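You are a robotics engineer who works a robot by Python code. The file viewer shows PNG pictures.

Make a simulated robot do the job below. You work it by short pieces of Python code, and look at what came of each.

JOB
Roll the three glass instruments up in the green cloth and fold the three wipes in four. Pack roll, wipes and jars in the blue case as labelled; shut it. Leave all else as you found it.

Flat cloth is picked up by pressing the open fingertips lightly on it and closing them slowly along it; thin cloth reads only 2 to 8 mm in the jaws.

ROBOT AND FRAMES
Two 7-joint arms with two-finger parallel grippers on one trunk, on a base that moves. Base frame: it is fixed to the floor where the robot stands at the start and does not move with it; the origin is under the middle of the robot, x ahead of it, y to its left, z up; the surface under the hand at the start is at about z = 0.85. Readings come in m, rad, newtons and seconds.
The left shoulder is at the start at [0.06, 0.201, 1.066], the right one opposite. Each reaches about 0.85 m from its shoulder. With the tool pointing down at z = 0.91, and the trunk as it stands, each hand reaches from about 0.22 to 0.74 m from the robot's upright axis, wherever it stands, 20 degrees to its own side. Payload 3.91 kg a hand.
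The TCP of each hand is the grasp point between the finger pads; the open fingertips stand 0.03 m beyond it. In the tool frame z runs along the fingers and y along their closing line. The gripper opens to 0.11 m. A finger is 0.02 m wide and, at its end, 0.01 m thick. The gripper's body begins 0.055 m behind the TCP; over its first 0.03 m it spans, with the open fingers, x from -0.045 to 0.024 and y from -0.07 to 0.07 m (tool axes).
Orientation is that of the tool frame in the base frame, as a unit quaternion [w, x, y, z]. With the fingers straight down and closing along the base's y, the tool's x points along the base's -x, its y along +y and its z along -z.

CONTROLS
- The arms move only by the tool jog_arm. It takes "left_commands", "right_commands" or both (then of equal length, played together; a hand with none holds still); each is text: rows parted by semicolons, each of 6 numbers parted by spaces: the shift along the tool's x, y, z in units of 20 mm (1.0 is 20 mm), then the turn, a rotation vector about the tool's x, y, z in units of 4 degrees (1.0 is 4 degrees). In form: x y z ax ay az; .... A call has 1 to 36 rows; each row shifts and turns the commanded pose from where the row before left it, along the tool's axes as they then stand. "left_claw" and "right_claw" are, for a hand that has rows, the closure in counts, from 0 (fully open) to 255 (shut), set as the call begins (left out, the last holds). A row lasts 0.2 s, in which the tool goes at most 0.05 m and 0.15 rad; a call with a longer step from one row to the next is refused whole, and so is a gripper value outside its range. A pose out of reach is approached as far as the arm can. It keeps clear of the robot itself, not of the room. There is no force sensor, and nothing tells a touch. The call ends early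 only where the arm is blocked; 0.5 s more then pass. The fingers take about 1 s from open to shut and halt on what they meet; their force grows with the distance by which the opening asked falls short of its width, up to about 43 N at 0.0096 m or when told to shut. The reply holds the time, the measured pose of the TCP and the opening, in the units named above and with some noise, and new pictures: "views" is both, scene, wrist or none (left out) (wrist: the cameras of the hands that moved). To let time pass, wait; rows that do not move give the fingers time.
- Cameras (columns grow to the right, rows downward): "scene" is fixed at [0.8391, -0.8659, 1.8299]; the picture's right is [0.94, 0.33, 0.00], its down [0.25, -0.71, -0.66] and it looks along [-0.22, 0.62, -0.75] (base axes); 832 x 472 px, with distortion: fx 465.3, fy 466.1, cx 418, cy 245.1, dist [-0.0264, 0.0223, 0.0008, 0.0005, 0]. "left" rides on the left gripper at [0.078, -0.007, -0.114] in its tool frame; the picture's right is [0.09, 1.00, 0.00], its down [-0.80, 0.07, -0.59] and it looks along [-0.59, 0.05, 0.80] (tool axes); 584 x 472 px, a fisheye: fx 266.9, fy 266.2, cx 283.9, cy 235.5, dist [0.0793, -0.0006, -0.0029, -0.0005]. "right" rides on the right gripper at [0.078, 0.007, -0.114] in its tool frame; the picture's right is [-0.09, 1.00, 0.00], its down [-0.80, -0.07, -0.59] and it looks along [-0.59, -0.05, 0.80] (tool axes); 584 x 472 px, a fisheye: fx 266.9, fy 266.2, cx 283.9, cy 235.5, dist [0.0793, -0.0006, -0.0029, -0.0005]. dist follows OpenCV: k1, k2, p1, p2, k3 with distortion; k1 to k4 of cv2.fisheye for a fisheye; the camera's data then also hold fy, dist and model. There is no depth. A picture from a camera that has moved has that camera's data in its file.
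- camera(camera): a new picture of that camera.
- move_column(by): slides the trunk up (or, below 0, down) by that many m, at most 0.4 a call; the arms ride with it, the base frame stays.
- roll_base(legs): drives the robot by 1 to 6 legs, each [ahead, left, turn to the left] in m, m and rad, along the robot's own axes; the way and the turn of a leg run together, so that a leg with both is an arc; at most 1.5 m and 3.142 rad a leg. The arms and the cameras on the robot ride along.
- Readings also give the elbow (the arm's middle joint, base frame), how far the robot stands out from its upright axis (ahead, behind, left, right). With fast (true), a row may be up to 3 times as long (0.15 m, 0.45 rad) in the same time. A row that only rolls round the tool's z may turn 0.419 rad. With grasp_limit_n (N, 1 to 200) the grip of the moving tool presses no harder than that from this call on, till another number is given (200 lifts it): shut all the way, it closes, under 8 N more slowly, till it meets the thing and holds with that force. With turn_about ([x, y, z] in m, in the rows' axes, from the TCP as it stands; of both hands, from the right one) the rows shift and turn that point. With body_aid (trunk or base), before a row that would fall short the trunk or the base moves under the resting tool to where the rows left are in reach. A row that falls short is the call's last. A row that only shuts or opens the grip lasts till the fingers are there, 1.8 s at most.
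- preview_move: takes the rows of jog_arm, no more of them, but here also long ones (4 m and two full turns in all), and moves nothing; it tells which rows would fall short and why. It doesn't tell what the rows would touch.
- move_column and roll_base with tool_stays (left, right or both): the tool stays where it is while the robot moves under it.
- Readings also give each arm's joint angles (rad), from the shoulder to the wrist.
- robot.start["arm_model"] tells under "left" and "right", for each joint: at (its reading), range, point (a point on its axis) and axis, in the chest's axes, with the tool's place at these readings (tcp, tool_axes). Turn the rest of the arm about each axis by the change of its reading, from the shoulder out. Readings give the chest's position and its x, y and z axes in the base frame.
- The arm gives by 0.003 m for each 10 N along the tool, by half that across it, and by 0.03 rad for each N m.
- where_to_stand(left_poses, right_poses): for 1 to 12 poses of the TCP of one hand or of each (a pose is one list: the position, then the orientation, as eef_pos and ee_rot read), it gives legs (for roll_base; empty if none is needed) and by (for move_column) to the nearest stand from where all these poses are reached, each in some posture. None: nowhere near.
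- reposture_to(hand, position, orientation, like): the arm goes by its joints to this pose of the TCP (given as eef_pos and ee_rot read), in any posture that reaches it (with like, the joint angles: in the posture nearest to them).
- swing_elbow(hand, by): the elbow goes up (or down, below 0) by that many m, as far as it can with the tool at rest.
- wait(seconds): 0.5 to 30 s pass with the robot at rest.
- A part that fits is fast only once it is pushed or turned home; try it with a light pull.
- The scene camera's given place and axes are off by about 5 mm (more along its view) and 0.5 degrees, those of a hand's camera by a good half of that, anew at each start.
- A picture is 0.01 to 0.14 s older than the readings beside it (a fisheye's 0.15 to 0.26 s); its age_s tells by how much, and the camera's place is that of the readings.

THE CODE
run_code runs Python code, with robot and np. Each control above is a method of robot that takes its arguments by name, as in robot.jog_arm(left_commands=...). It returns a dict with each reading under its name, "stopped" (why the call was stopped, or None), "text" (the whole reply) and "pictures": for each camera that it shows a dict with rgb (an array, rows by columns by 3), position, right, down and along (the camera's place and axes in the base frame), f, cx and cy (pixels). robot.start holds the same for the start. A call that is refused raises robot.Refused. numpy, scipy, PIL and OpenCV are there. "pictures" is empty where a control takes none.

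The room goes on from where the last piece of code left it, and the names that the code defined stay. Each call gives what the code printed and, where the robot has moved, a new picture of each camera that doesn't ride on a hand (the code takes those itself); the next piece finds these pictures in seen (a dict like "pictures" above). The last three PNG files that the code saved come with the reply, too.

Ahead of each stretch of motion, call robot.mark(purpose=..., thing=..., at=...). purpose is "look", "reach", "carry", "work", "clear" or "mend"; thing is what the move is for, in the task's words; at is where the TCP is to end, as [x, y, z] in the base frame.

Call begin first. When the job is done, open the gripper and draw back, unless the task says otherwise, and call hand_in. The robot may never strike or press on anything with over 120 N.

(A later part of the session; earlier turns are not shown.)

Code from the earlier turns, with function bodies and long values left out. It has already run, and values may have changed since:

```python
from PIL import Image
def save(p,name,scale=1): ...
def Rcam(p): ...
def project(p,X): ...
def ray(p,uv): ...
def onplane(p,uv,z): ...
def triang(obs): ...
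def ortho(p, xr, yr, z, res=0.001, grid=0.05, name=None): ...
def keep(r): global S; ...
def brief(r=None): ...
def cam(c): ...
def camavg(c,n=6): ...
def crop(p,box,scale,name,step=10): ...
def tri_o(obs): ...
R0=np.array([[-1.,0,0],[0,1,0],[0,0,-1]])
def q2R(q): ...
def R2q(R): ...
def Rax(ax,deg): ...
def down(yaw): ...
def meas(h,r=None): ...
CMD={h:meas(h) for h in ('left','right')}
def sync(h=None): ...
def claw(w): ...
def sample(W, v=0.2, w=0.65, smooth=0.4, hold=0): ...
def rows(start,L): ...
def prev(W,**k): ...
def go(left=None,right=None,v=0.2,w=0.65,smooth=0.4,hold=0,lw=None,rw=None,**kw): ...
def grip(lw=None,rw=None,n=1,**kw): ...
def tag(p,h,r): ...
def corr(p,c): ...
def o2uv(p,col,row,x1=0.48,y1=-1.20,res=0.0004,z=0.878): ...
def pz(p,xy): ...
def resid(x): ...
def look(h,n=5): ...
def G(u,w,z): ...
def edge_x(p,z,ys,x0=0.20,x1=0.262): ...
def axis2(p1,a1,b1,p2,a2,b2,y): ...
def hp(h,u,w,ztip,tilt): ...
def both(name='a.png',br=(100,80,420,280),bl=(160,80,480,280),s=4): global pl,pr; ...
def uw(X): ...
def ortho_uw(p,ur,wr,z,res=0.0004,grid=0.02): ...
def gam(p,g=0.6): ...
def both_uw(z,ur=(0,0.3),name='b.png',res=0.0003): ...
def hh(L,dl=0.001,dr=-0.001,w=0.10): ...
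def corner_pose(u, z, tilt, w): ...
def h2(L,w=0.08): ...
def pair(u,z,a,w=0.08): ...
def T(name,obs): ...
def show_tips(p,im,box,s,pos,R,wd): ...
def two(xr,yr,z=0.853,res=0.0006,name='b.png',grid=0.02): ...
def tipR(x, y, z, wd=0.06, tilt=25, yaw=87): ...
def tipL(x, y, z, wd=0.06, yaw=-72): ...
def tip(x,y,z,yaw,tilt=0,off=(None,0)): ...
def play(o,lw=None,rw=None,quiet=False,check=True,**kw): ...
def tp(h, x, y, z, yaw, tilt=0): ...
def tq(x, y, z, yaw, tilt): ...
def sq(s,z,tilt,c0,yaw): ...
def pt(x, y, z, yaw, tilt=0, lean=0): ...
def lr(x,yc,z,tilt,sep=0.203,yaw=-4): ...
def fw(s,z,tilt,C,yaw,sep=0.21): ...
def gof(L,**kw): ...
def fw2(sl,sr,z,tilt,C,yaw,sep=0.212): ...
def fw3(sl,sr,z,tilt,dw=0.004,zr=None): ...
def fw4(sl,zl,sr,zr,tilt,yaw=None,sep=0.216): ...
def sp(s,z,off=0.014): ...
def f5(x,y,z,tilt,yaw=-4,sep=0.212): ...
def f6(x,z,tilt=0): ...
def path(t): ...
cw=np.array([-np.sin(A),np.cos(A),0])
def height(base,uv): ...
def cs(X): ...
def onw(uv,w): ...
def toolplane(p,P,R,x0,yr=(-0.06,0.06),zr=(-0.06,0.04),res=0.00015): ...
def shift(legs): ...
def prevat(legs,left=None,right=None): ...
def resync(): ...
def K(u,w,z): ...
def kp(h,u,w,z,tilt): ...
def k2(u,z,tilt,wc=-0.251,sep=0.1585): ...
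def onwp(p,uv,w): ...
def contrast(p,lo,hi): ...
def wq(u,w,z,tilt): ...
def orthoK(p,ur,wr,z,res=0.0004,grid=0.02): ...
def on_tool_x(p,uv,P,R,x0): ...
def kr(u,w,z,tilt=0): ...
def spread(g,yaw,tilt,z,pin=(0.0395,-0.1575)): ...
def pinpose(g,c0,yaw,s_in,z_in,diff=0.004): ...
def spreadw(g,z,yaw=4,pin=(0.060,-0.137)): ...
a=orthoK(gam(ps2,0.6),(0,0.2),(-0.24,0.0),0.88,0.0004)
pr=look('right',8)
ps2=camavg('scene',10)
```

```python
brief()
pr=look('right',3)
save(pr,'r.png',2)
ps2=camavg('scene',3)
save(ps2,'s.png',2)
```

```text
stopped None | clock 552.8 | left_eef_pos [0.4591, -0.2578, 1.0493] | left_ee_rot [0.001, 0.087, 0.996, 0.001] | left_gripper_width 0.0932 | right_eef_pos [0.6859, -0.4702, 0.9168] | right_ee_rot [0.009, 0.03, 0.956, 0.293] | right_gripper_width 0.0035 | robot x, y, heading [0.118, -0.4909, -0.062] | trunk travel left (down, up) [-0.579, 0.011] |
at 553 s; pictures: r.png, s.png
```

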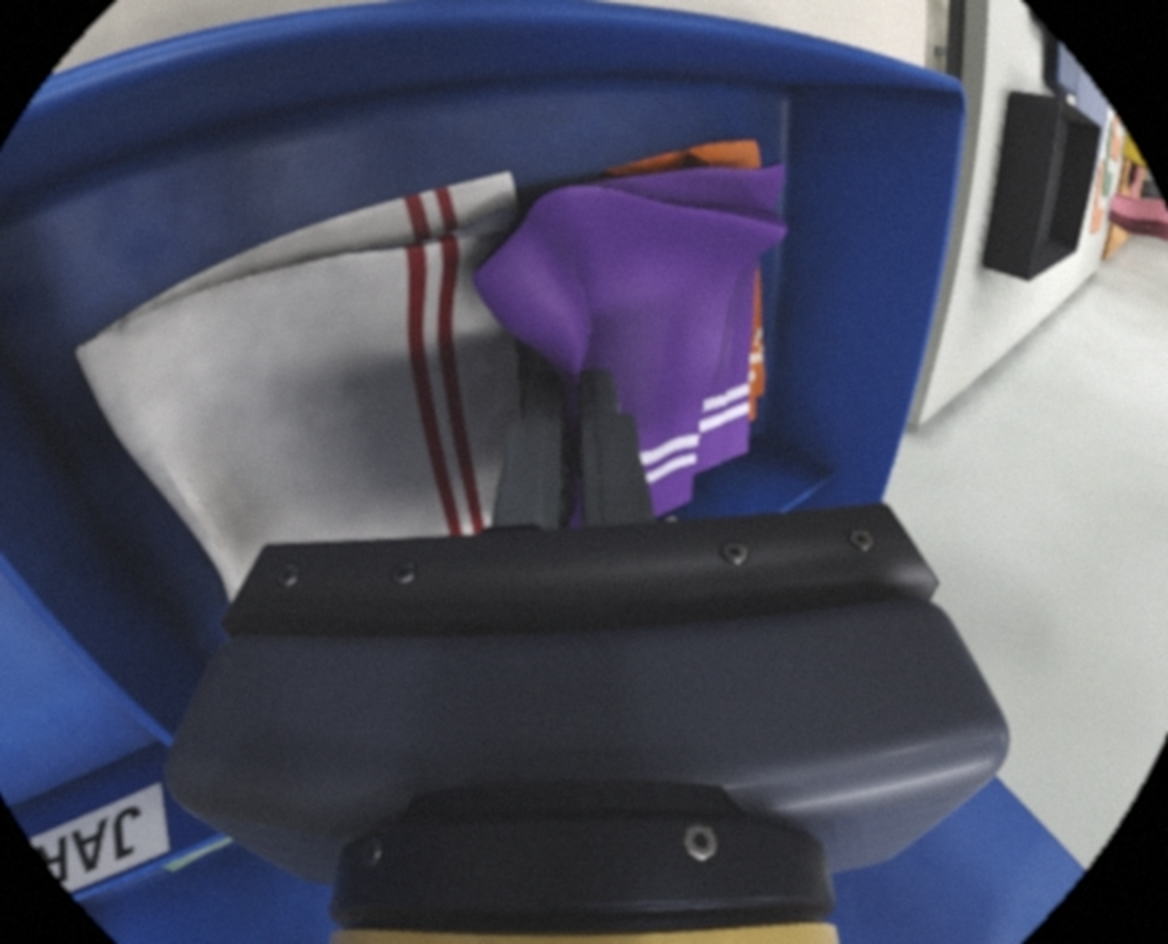

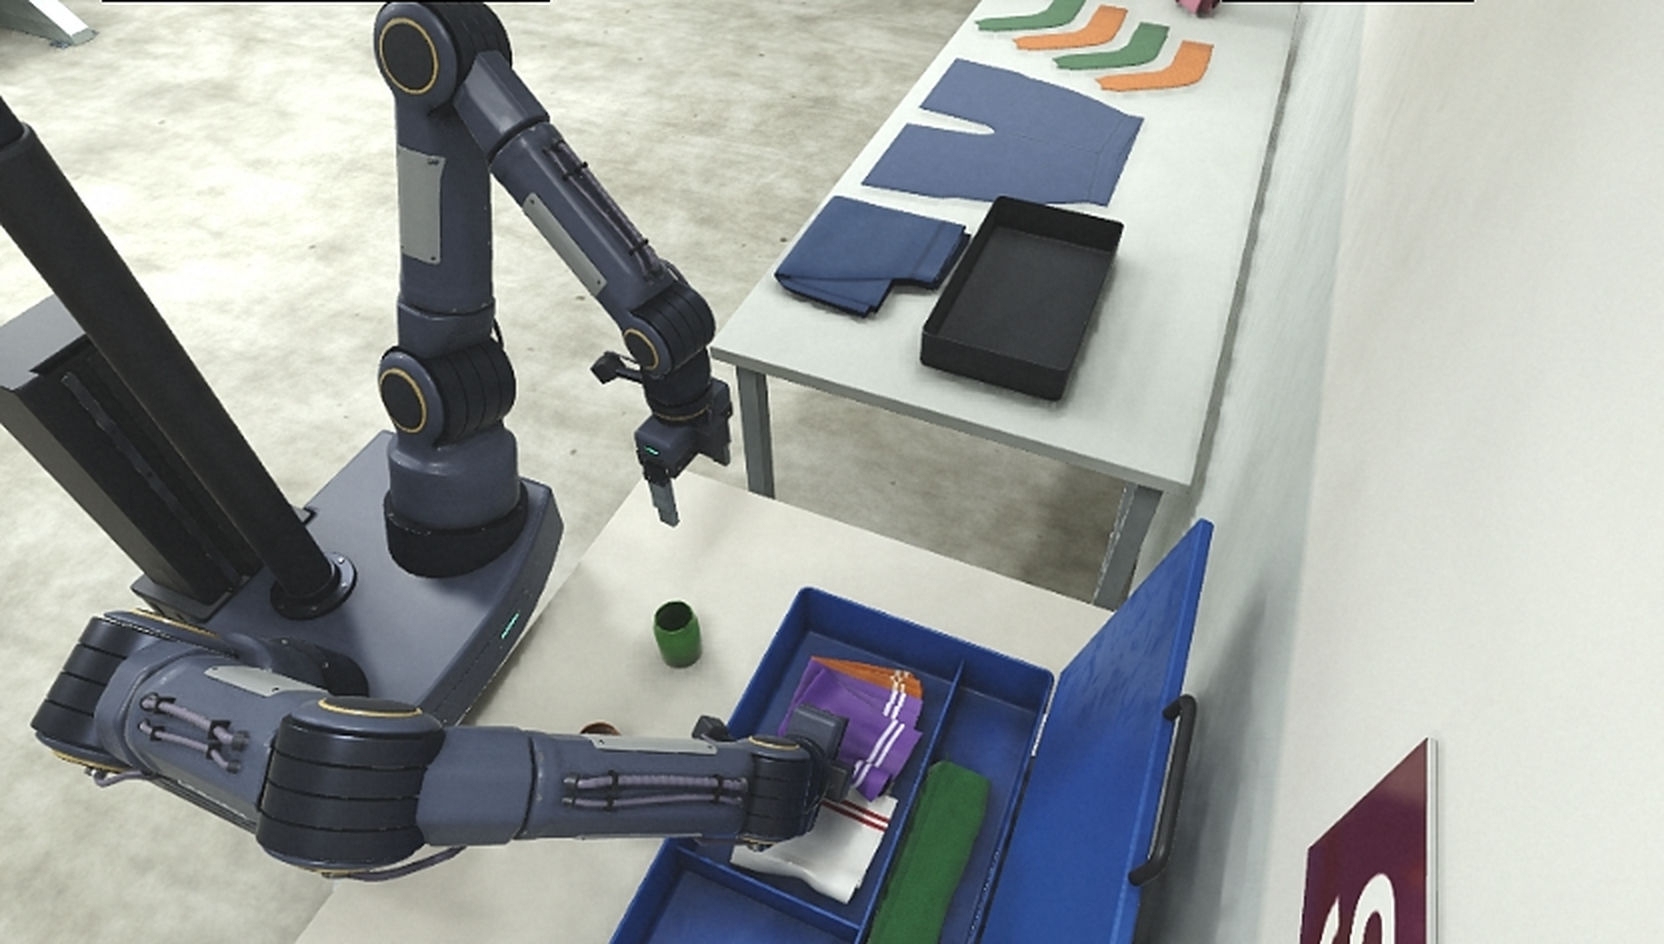

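```python
crop(ps2,(370,310,490,430),8,'a.png')
Image.fromarray(np.hstack([orthoK(ps2,(-0.02,0.21),(-0.25,0.02),0.882),orthoK(gam(pr,0.7),(-0.02,0.21),(-0.25,0.02),0.882)])).save('b.png')
```

```text
at 553 s; pictures: a.png, b.png
```

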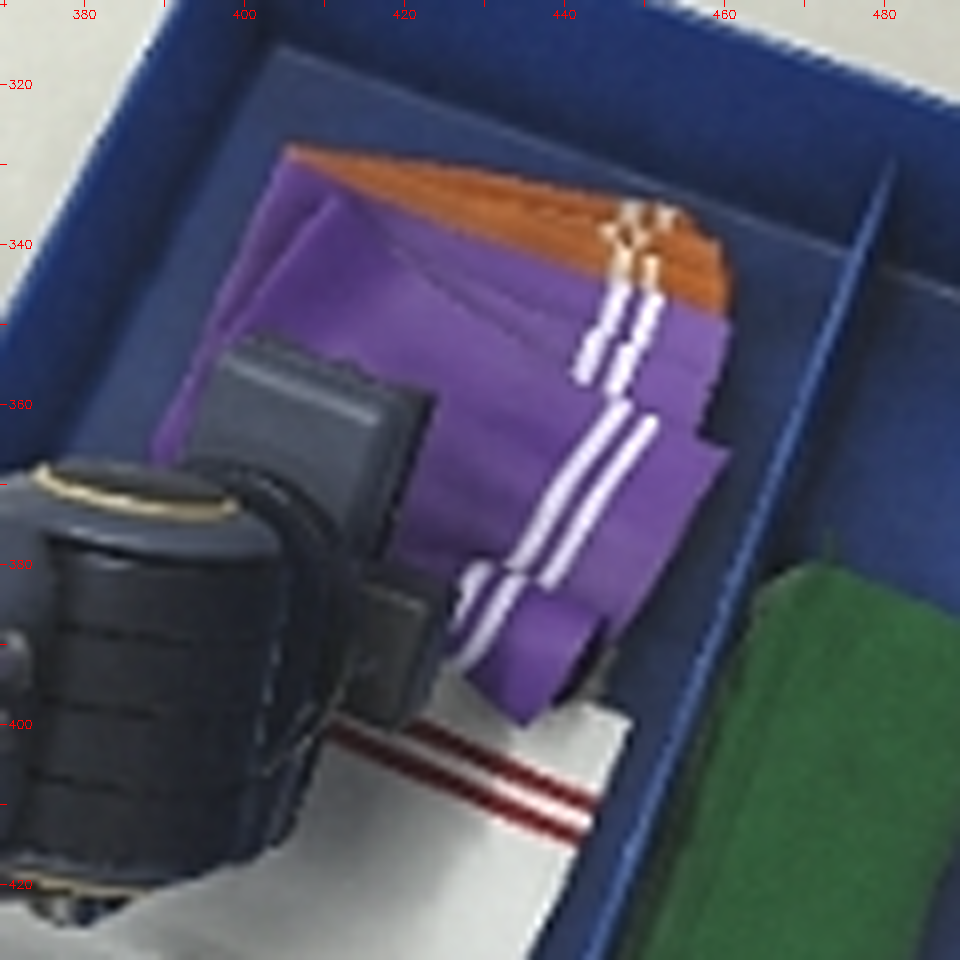

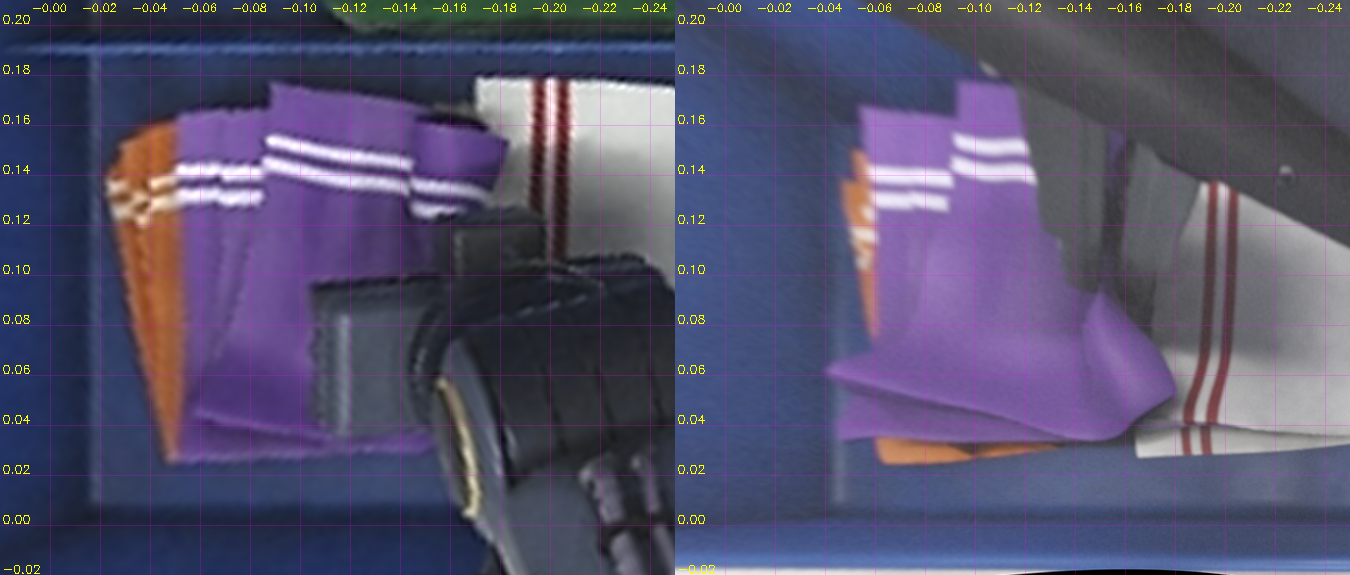

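```python
tgt=wq(0.097,-0.205,0.965,-25)
robot.mark(purpose='clear',thing='purple wipe',at=tgt[0].round(3).tolist())
grip(rw=0.024,n=2,grasp_limit_n=25,quiet=True)
go(right=[wq(0.097,-0.178,0.921,-34),tgt],v=[0.06,0.12],quiet=True)
brief()
pr=look('right',3); ps2=camavg('scene',3)
save(gam(pr,0.75),'r.png',2)
crop(ps2,(370,310,490,430),8,'a.png')
Image.fromarray(np.hstack([orthoK(ps2,(-0.02,0.21),(-0.25,0.02),0.885),orthoK(gam(pr,0.7),(-0.02,0.21),(-0.25,0.02),0.885)])).save('b.png')
```

```text
stopped None | clock 556.0 | left_eef_pos [0.459, -0.2578, 1.0494] | left_ee_rot [0.001, 0.087, 0.996, 0.001] | left_gripper_width 0.0932 | right_eef_pos [0.6838, -0.513, 0.9913] | right_ee_rot [0.006, 0.033, 0.975, 0.218] | right_gripper_width 0.0245 | robot x, y, heading [0.118, -0.4909, -0.062] | trunk travel left (down, up) [-0.579, 0.011] |
at 556 s; pictures: scene, r.png, a.png, b.png
```

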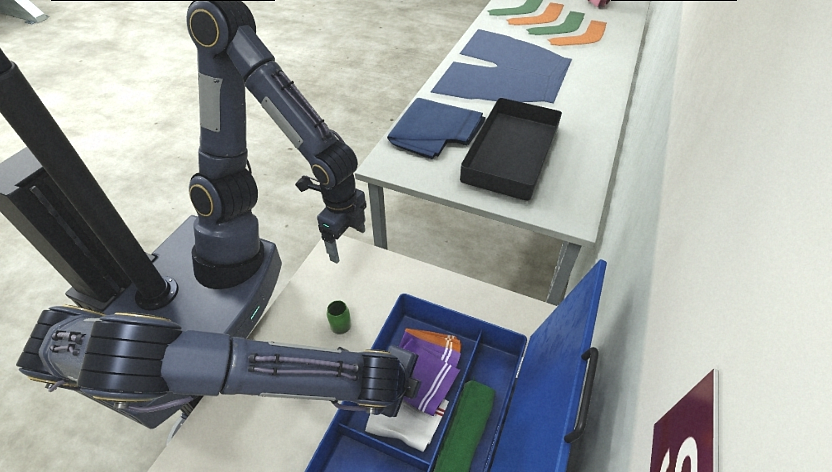

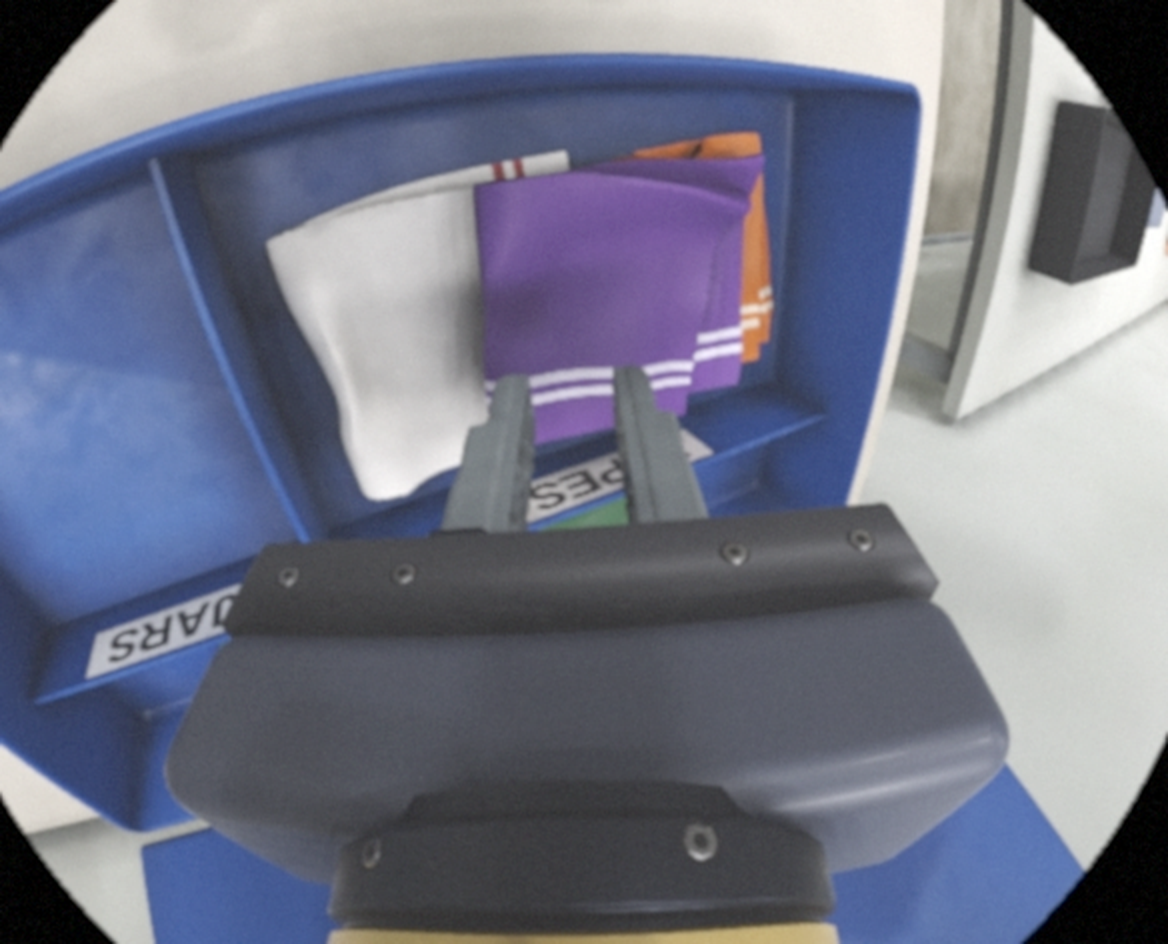

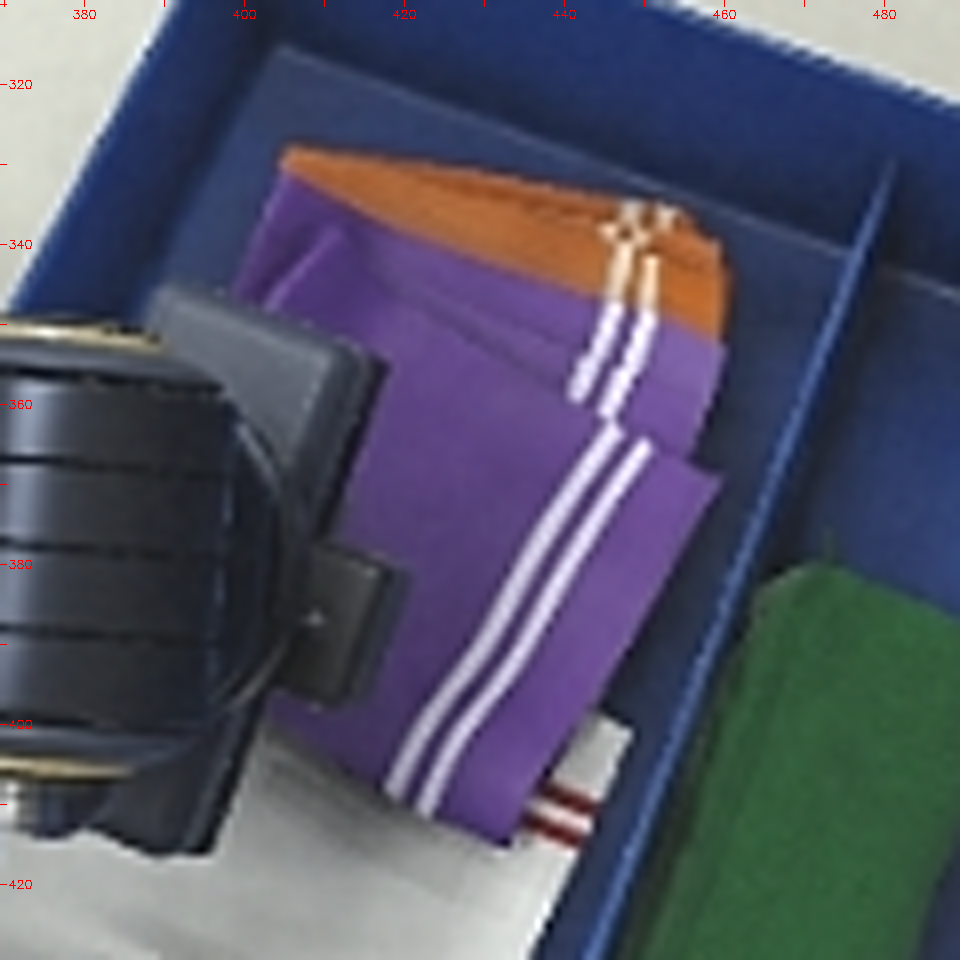

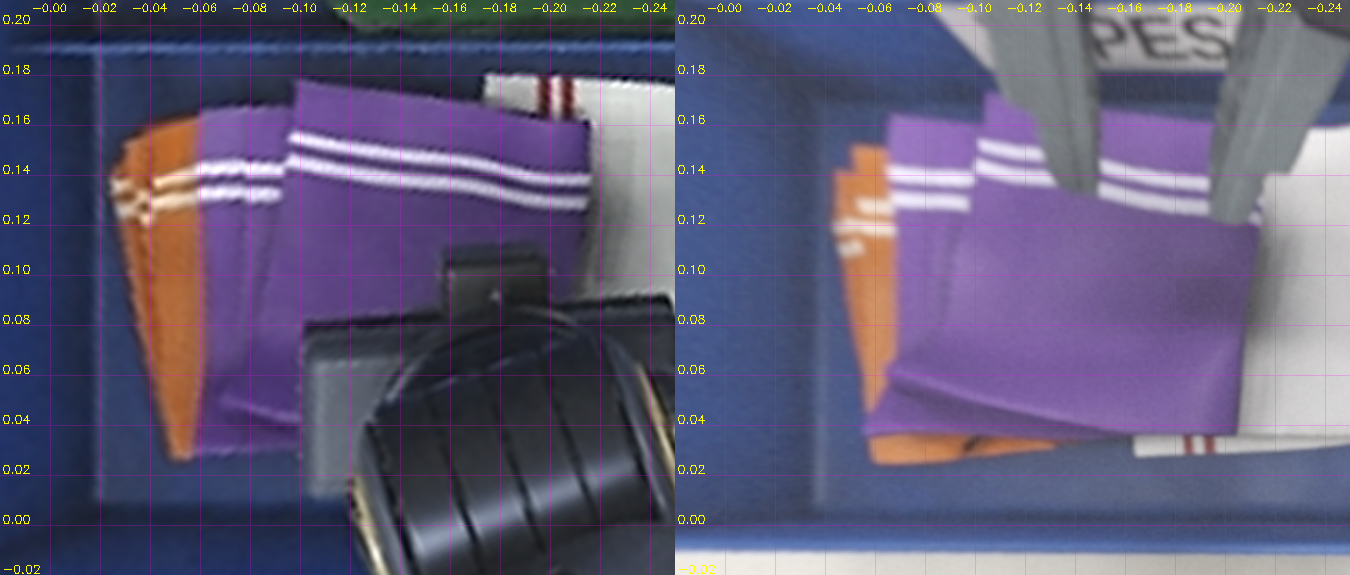

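```python
crop(gam(pr,0.7),(320,60,400,220),7,'a.png')
def stroke(g,z,pin=(0.130,-0.069),yaw=12,tilt=3,lean=0):
    d=np.array([-np.sin(np.radians(yaw)),np.cos(np.radians(yaw))])
    R=Rax([0,0,1],-3.65+yaw)@Rax([0,1,0],-lean)@Rax([1,0,0],-tilt)@R0
    # pin finger is the +w finger; its tip middle stays at pin
    P=K(pin[0],pin[1],z)
    y=R[:,1]*np.sign(R[:,1]@cw)
    return (P-y*(g/2+0.005)-0.03*R[:,2],R)
for lean in (0,5,10):
    for g in (0.062,0.035):
        W=stroke(g,0.862,lean=lean)
        r=robot.preview_move(right_commands=rows(CMD['right'],[(W[0]+[0,0,0.05],W[1]),W]))
        print(lean,g,W[0].round(3),r['text'][:150])
```

```text
0 0.062 [ 0.731 -0.401  0.894] every row is in reach
0 0.035 [ 0.729 -0.387  0.893] every row is in reach
5 0.062 [ 0.729 -0.401  0.894] every row is in reach
5 0.035 [ 0.727 -0.388  0.893] every row is in reach
10 0.062 [ 0.726 -0.402  0.893] every row is in reach
10 0.035 [ 0.724 -0.388  0.893] every row is in reach
at 556 s; pictures: scene, a.png
```

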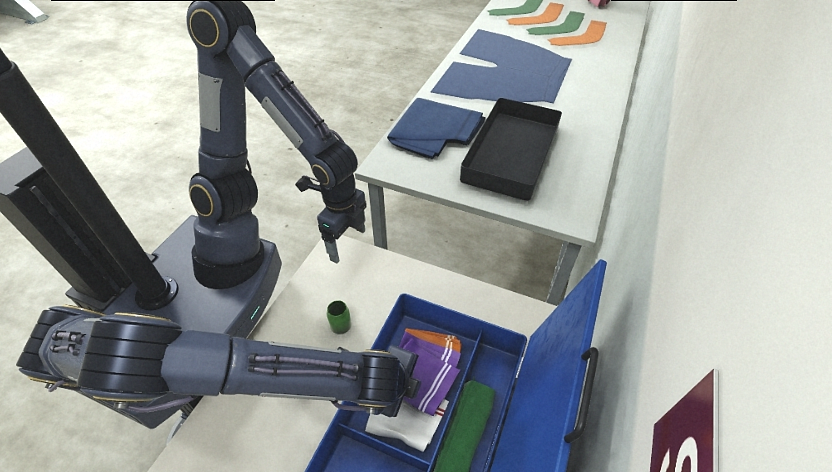

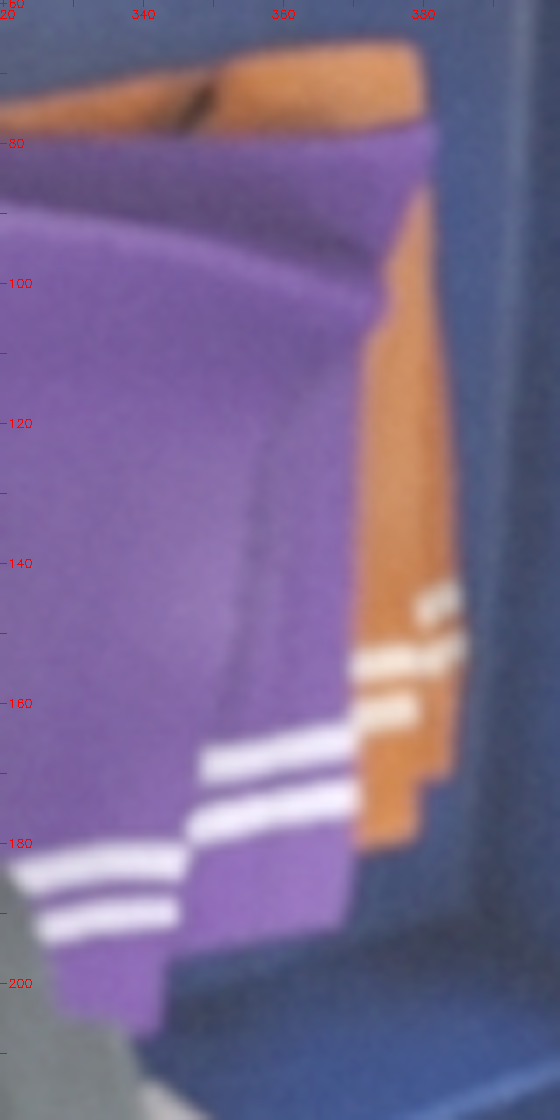

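```python
for nm,a,b in [('L1 far',(368.5,192),(459.5,352.5)),('L4 far',(342,207),(459.2,369.5)),('L1 stripe',(370.5,173),(450.6,348.3)),('L4 stripe',(345,190),(450,364.8)),('top near',(374.5,102),(411.5,338)),('bot near',(381.5,77),(405,331)),('orange near',(379,66),(405.3,327.7))]:
    X,e=triang([(pr,a),(ps2,b)]); print(nm,cs(X),e)
```

```text
L1 far [[ 0.1649 -0.0628  0.885 ]] [array([ 2.1, -0.7]), array([0. , 1.2])]
L4 far [[ 0.1771 -0.0988  0.8804]] [array([ 1.6, -0.3]), array([-0.1,  0.9])]
L1 stripe [[ 0.1425 -0.0587  0.8815]] [array([ 2.1, -0.7]), array([0.1, 1.2])]
L4 stripe [[ 0.1548 -0.0967  0.882 ]] [array([ 1.5, -0.3]), array([-0.1,  0.8])]
top near [[ 0.0561 -0.0806  0.9051]] [array([ 1.9, -1.1]), array([0.2, 0.9])]
bot near [[ 0.0337 -0.0658  0.8979]] [array([ 1.7, -1.2]), array([0.3, 0.8])]
orange near [[ 0.0239 -0.043   0.8704]] [array([ 1.8, -1.4]), array([0.4, 0.9])]
at 556 s; pictures: none, as the robot has not moved
```

```python
W=stroke(0.062,0.897,pin=(0.130,-0.069))
robot.mark(purpose='reach',thing='purple wipe',at=W[0].round(3).tolist())
go(right=[stroke(0.062,0.935,pin=(0.126,-0.085),tilt=-4,yaw=9),W],v=[0.15,0.08],rw=0.062,quiet=True)
brief()
pr=look('right',3); ps2=camavg('scene',3)
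save(gam(pr,0.75),'r.png',2)
Image.fromarray(np.hstack([orthoK(ps2,(-0.02,0.21),(-0.25,0.02),0.885),orthoK(gam(pr,0.7),(-0.02,0.21),(-0.25,0.02),0.885)])).save('b.png')
```

```text
stopped None | clock 558.1 | left_eef_pos [0.459, -0.2574, 1.0493] | left_ee_rot [0.001, 0.087, 0.996, 0.0] | left_gripper_width 0.0932 | right_eef_pos [0.7323, -0.4003, 0.927] | right_ee_rot [0.001, -0.072, 0.997, -0.026] | right_gripper_width 0.0625 | robot x, y, heading [0.118, -0.4909, -0.062] | trunk travel left (down, up) [-0.579, 0.011] |
at 558 s; pictures: scene, r.png, b.png
```

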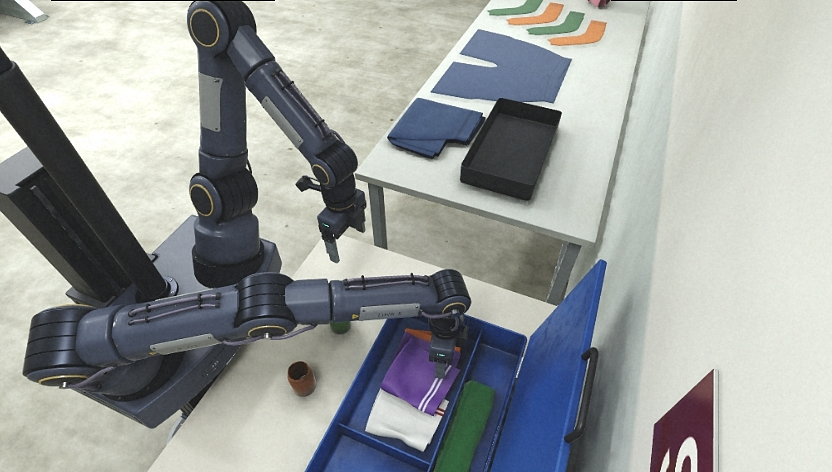

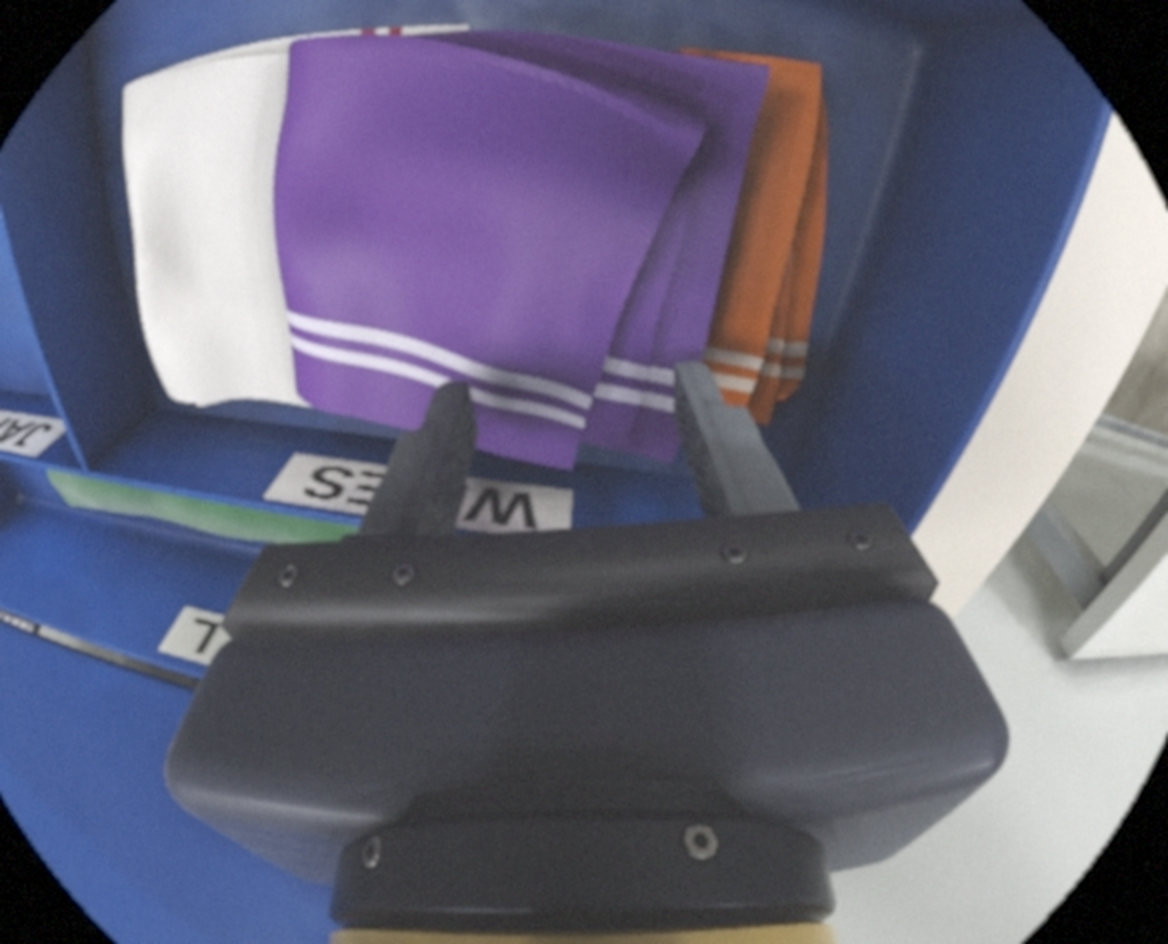

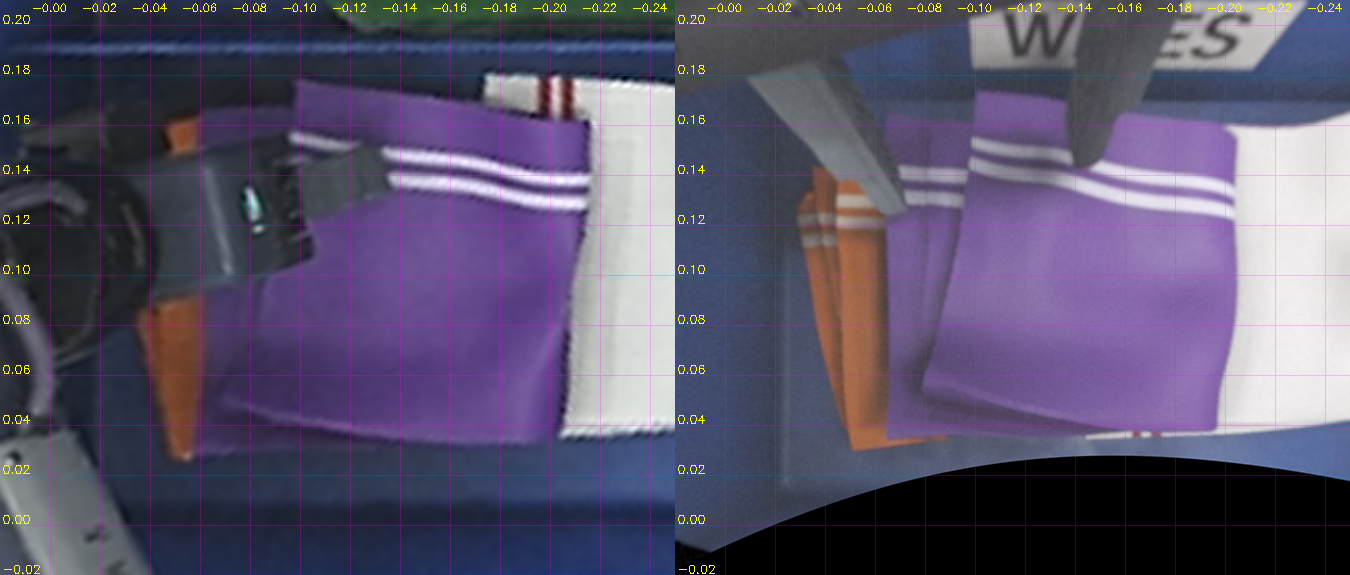

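```python
pin=(0.130,-0.071)
robot.mark(purpose='work',thing='purple wipe',at=stroke(0.038,0.8605,pin=pin)[0].round(3).tolist())
go(right=[stroke(0.062,0.885,pin=pin),stroke(0.062,0.8605,pin=pin)],v=[0.06,0.045],quiet=True)
print(cs(tip(*meas('right'))) if False else '', meas('right')[0].round(4), CMD['right'][0].round(4))
pa=look('right',2)
for g in (0.054,0.046,0.038):
    play({'right':[stroke(g,0.8605,pin=pin)]},None,g,quiet=True)
print(meas('right')[0].round(4), CMD['right'][0].round(4)); brief()
pr=look('right',3)
Image.fromarray(np.vstack([crop(gam(pa,0.7),(100,0,480,270),2.5,None,0),crop(gam(pr,0.7),(100,0,480,270),2.5,None,0)])).save('r.png')
```

```text
[ 0.733  -0.4026  0.8927] [ 0.7313 -0.4027  0.8923]
[ 0.7306 -0.3914  0.8925] [ 0.7295 -0.3909  0.8917]
stopped None | clock 562.8 | left_eef_pos [0.4589, -0.2574, 1.0493] | left_ee_rot [0.001, 0.087, 0.996, 0.0] | left_gripper_width 0.0932 | right_eef_pos [0.7306, -0.3914, 0.8925] | right_ee_rot [0.005, -0.075, 0.997, -0.029] | right_gripper_width 0.037 | robot x, y, heading [0.118, -0.4909, -0.062] | trunk travel left (down, up) [-0.579, 0.011] |
at 563 s; pictures: scene, r.png
```

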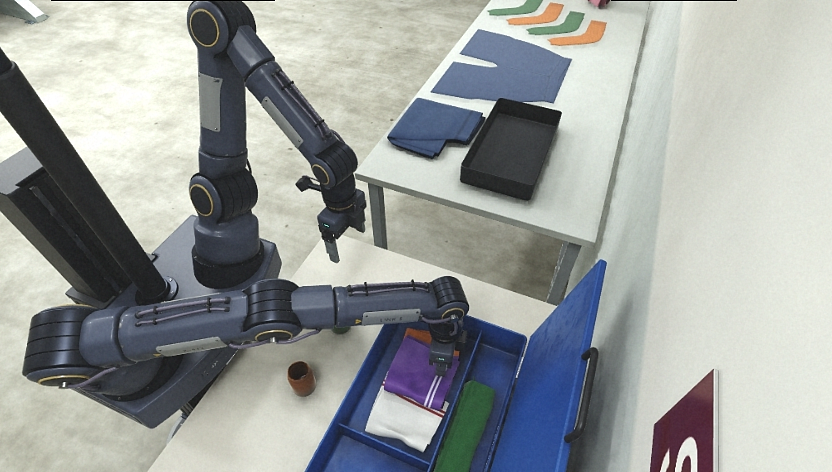

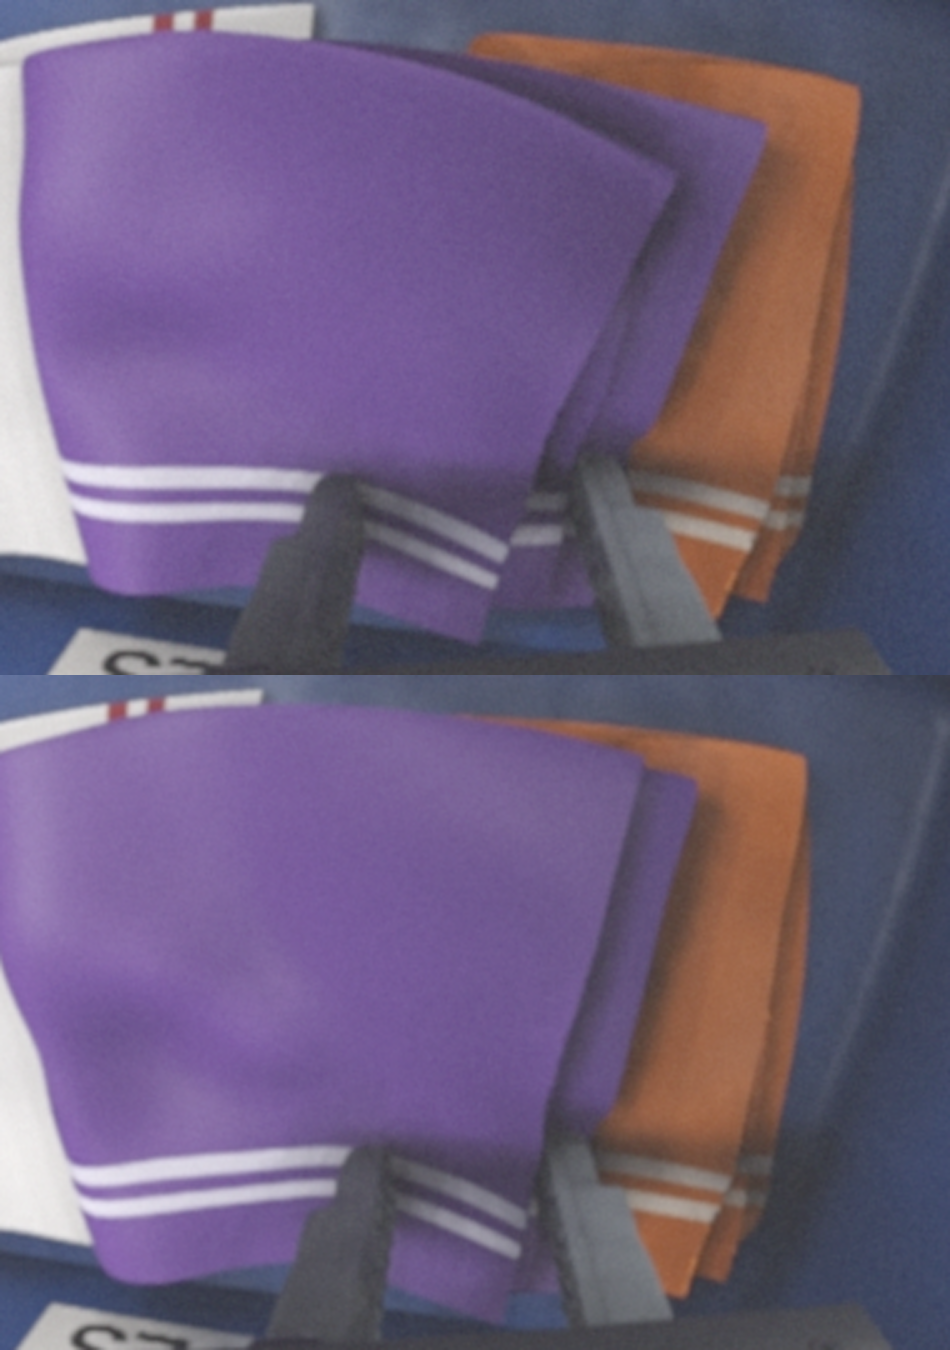

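```python
tgt=(K(0.09,-0.13,1.0),down(0))
robot.mark(purpose='clear',thing='purple wipe',at=tgt[0].round(3).tolist())
go(right=[stroke(0.038,0.915,pin=pin),tgt],v=[0.07,0.15],quiet=True)
brief()
pr=look('right',3); ps2=camavg('scene',3)
save(gam(pr,0.75),'r.png',2)
Image.fromarray(np.hstack([orthoK(ps2,(-0.02,0.21),(-0.32,0.02),0.88,res=0.0005),orthoK(gam(pr,0.7),(-0.02,0.21),(-0.32,0.02),0.88,res=0.0005)])).save('b.png')
```

```text
stopped None | clock 565.7 | left_eef_pos [0.4591, -0.2573, 1.0493] | left_ee_rot [0.001, 0.087, 0.996, 0.0] | left_gripper_width 0.0932 | right_eef_pos [0.6833, -0.4256, 0.9992] | right_ee_rot [0.001, -0.002, 1.0, -0.003] | right_gripper_width 0.038 | robot x, y, heading [0.118, -0.4909, -0.062] | trunk travel left (down, up) [-0.579, 0.011] |
at 566 s; pictures: scene, r.png, b.png
```

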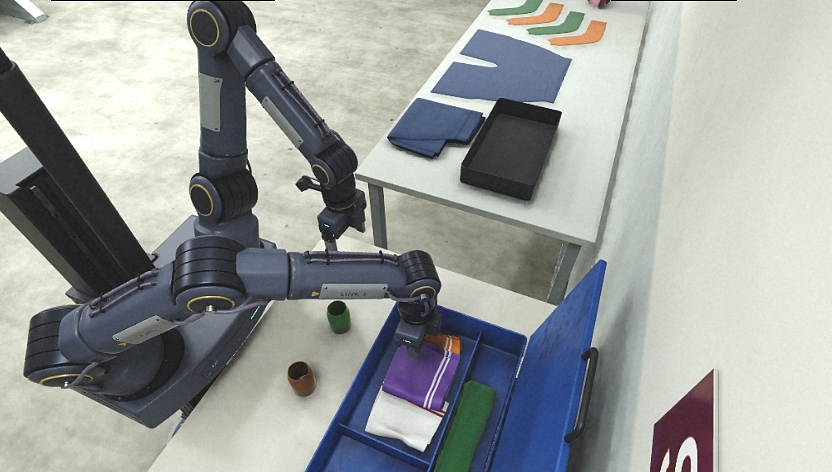

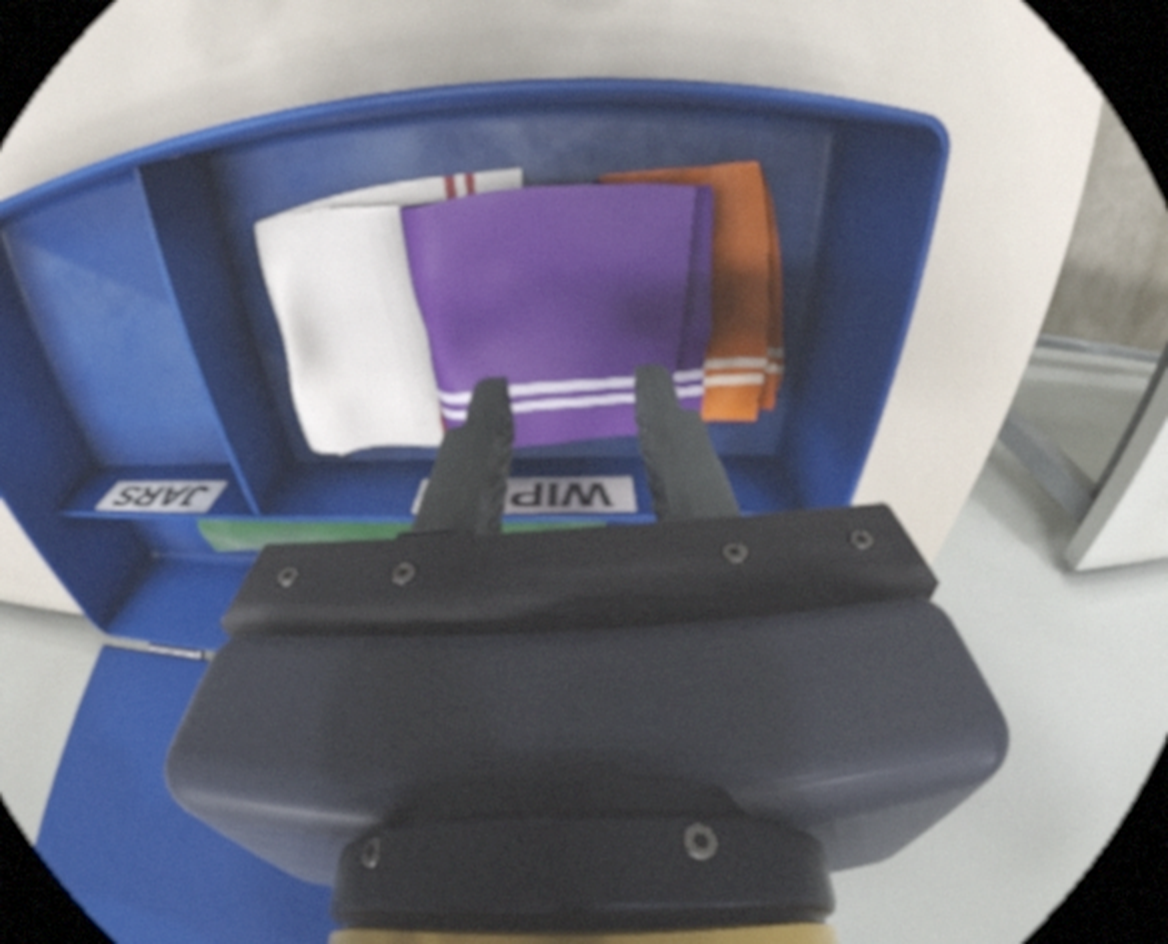

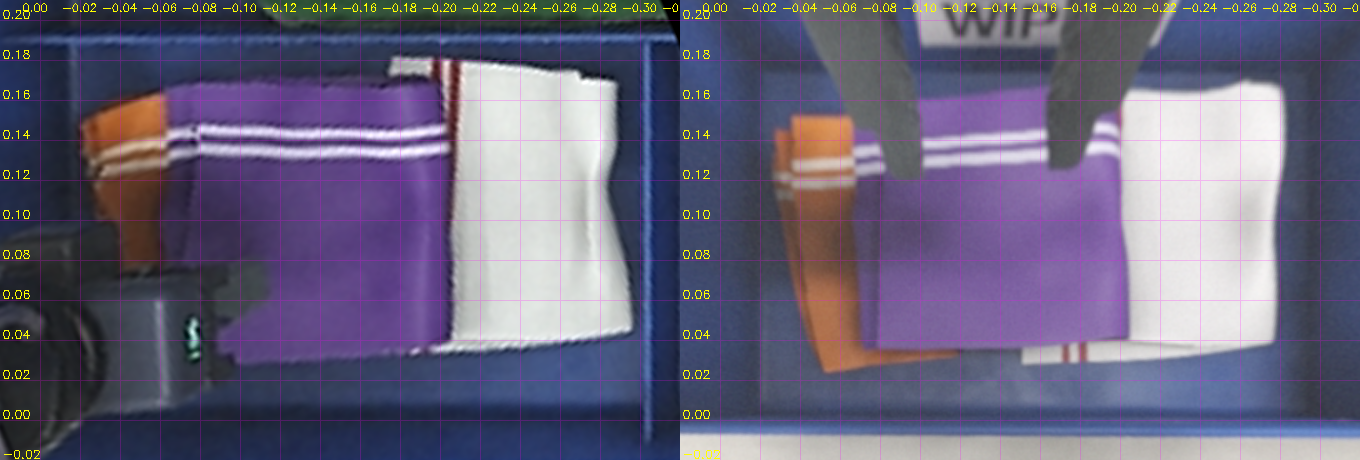

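```python
pl=look('left',3)
save(gam(pl,0.85),'l.png',2)
crop(ps2,(270,285,370,410),8,'a.png')
```

```text
at 566 s; pictures: l.png, a.png
```

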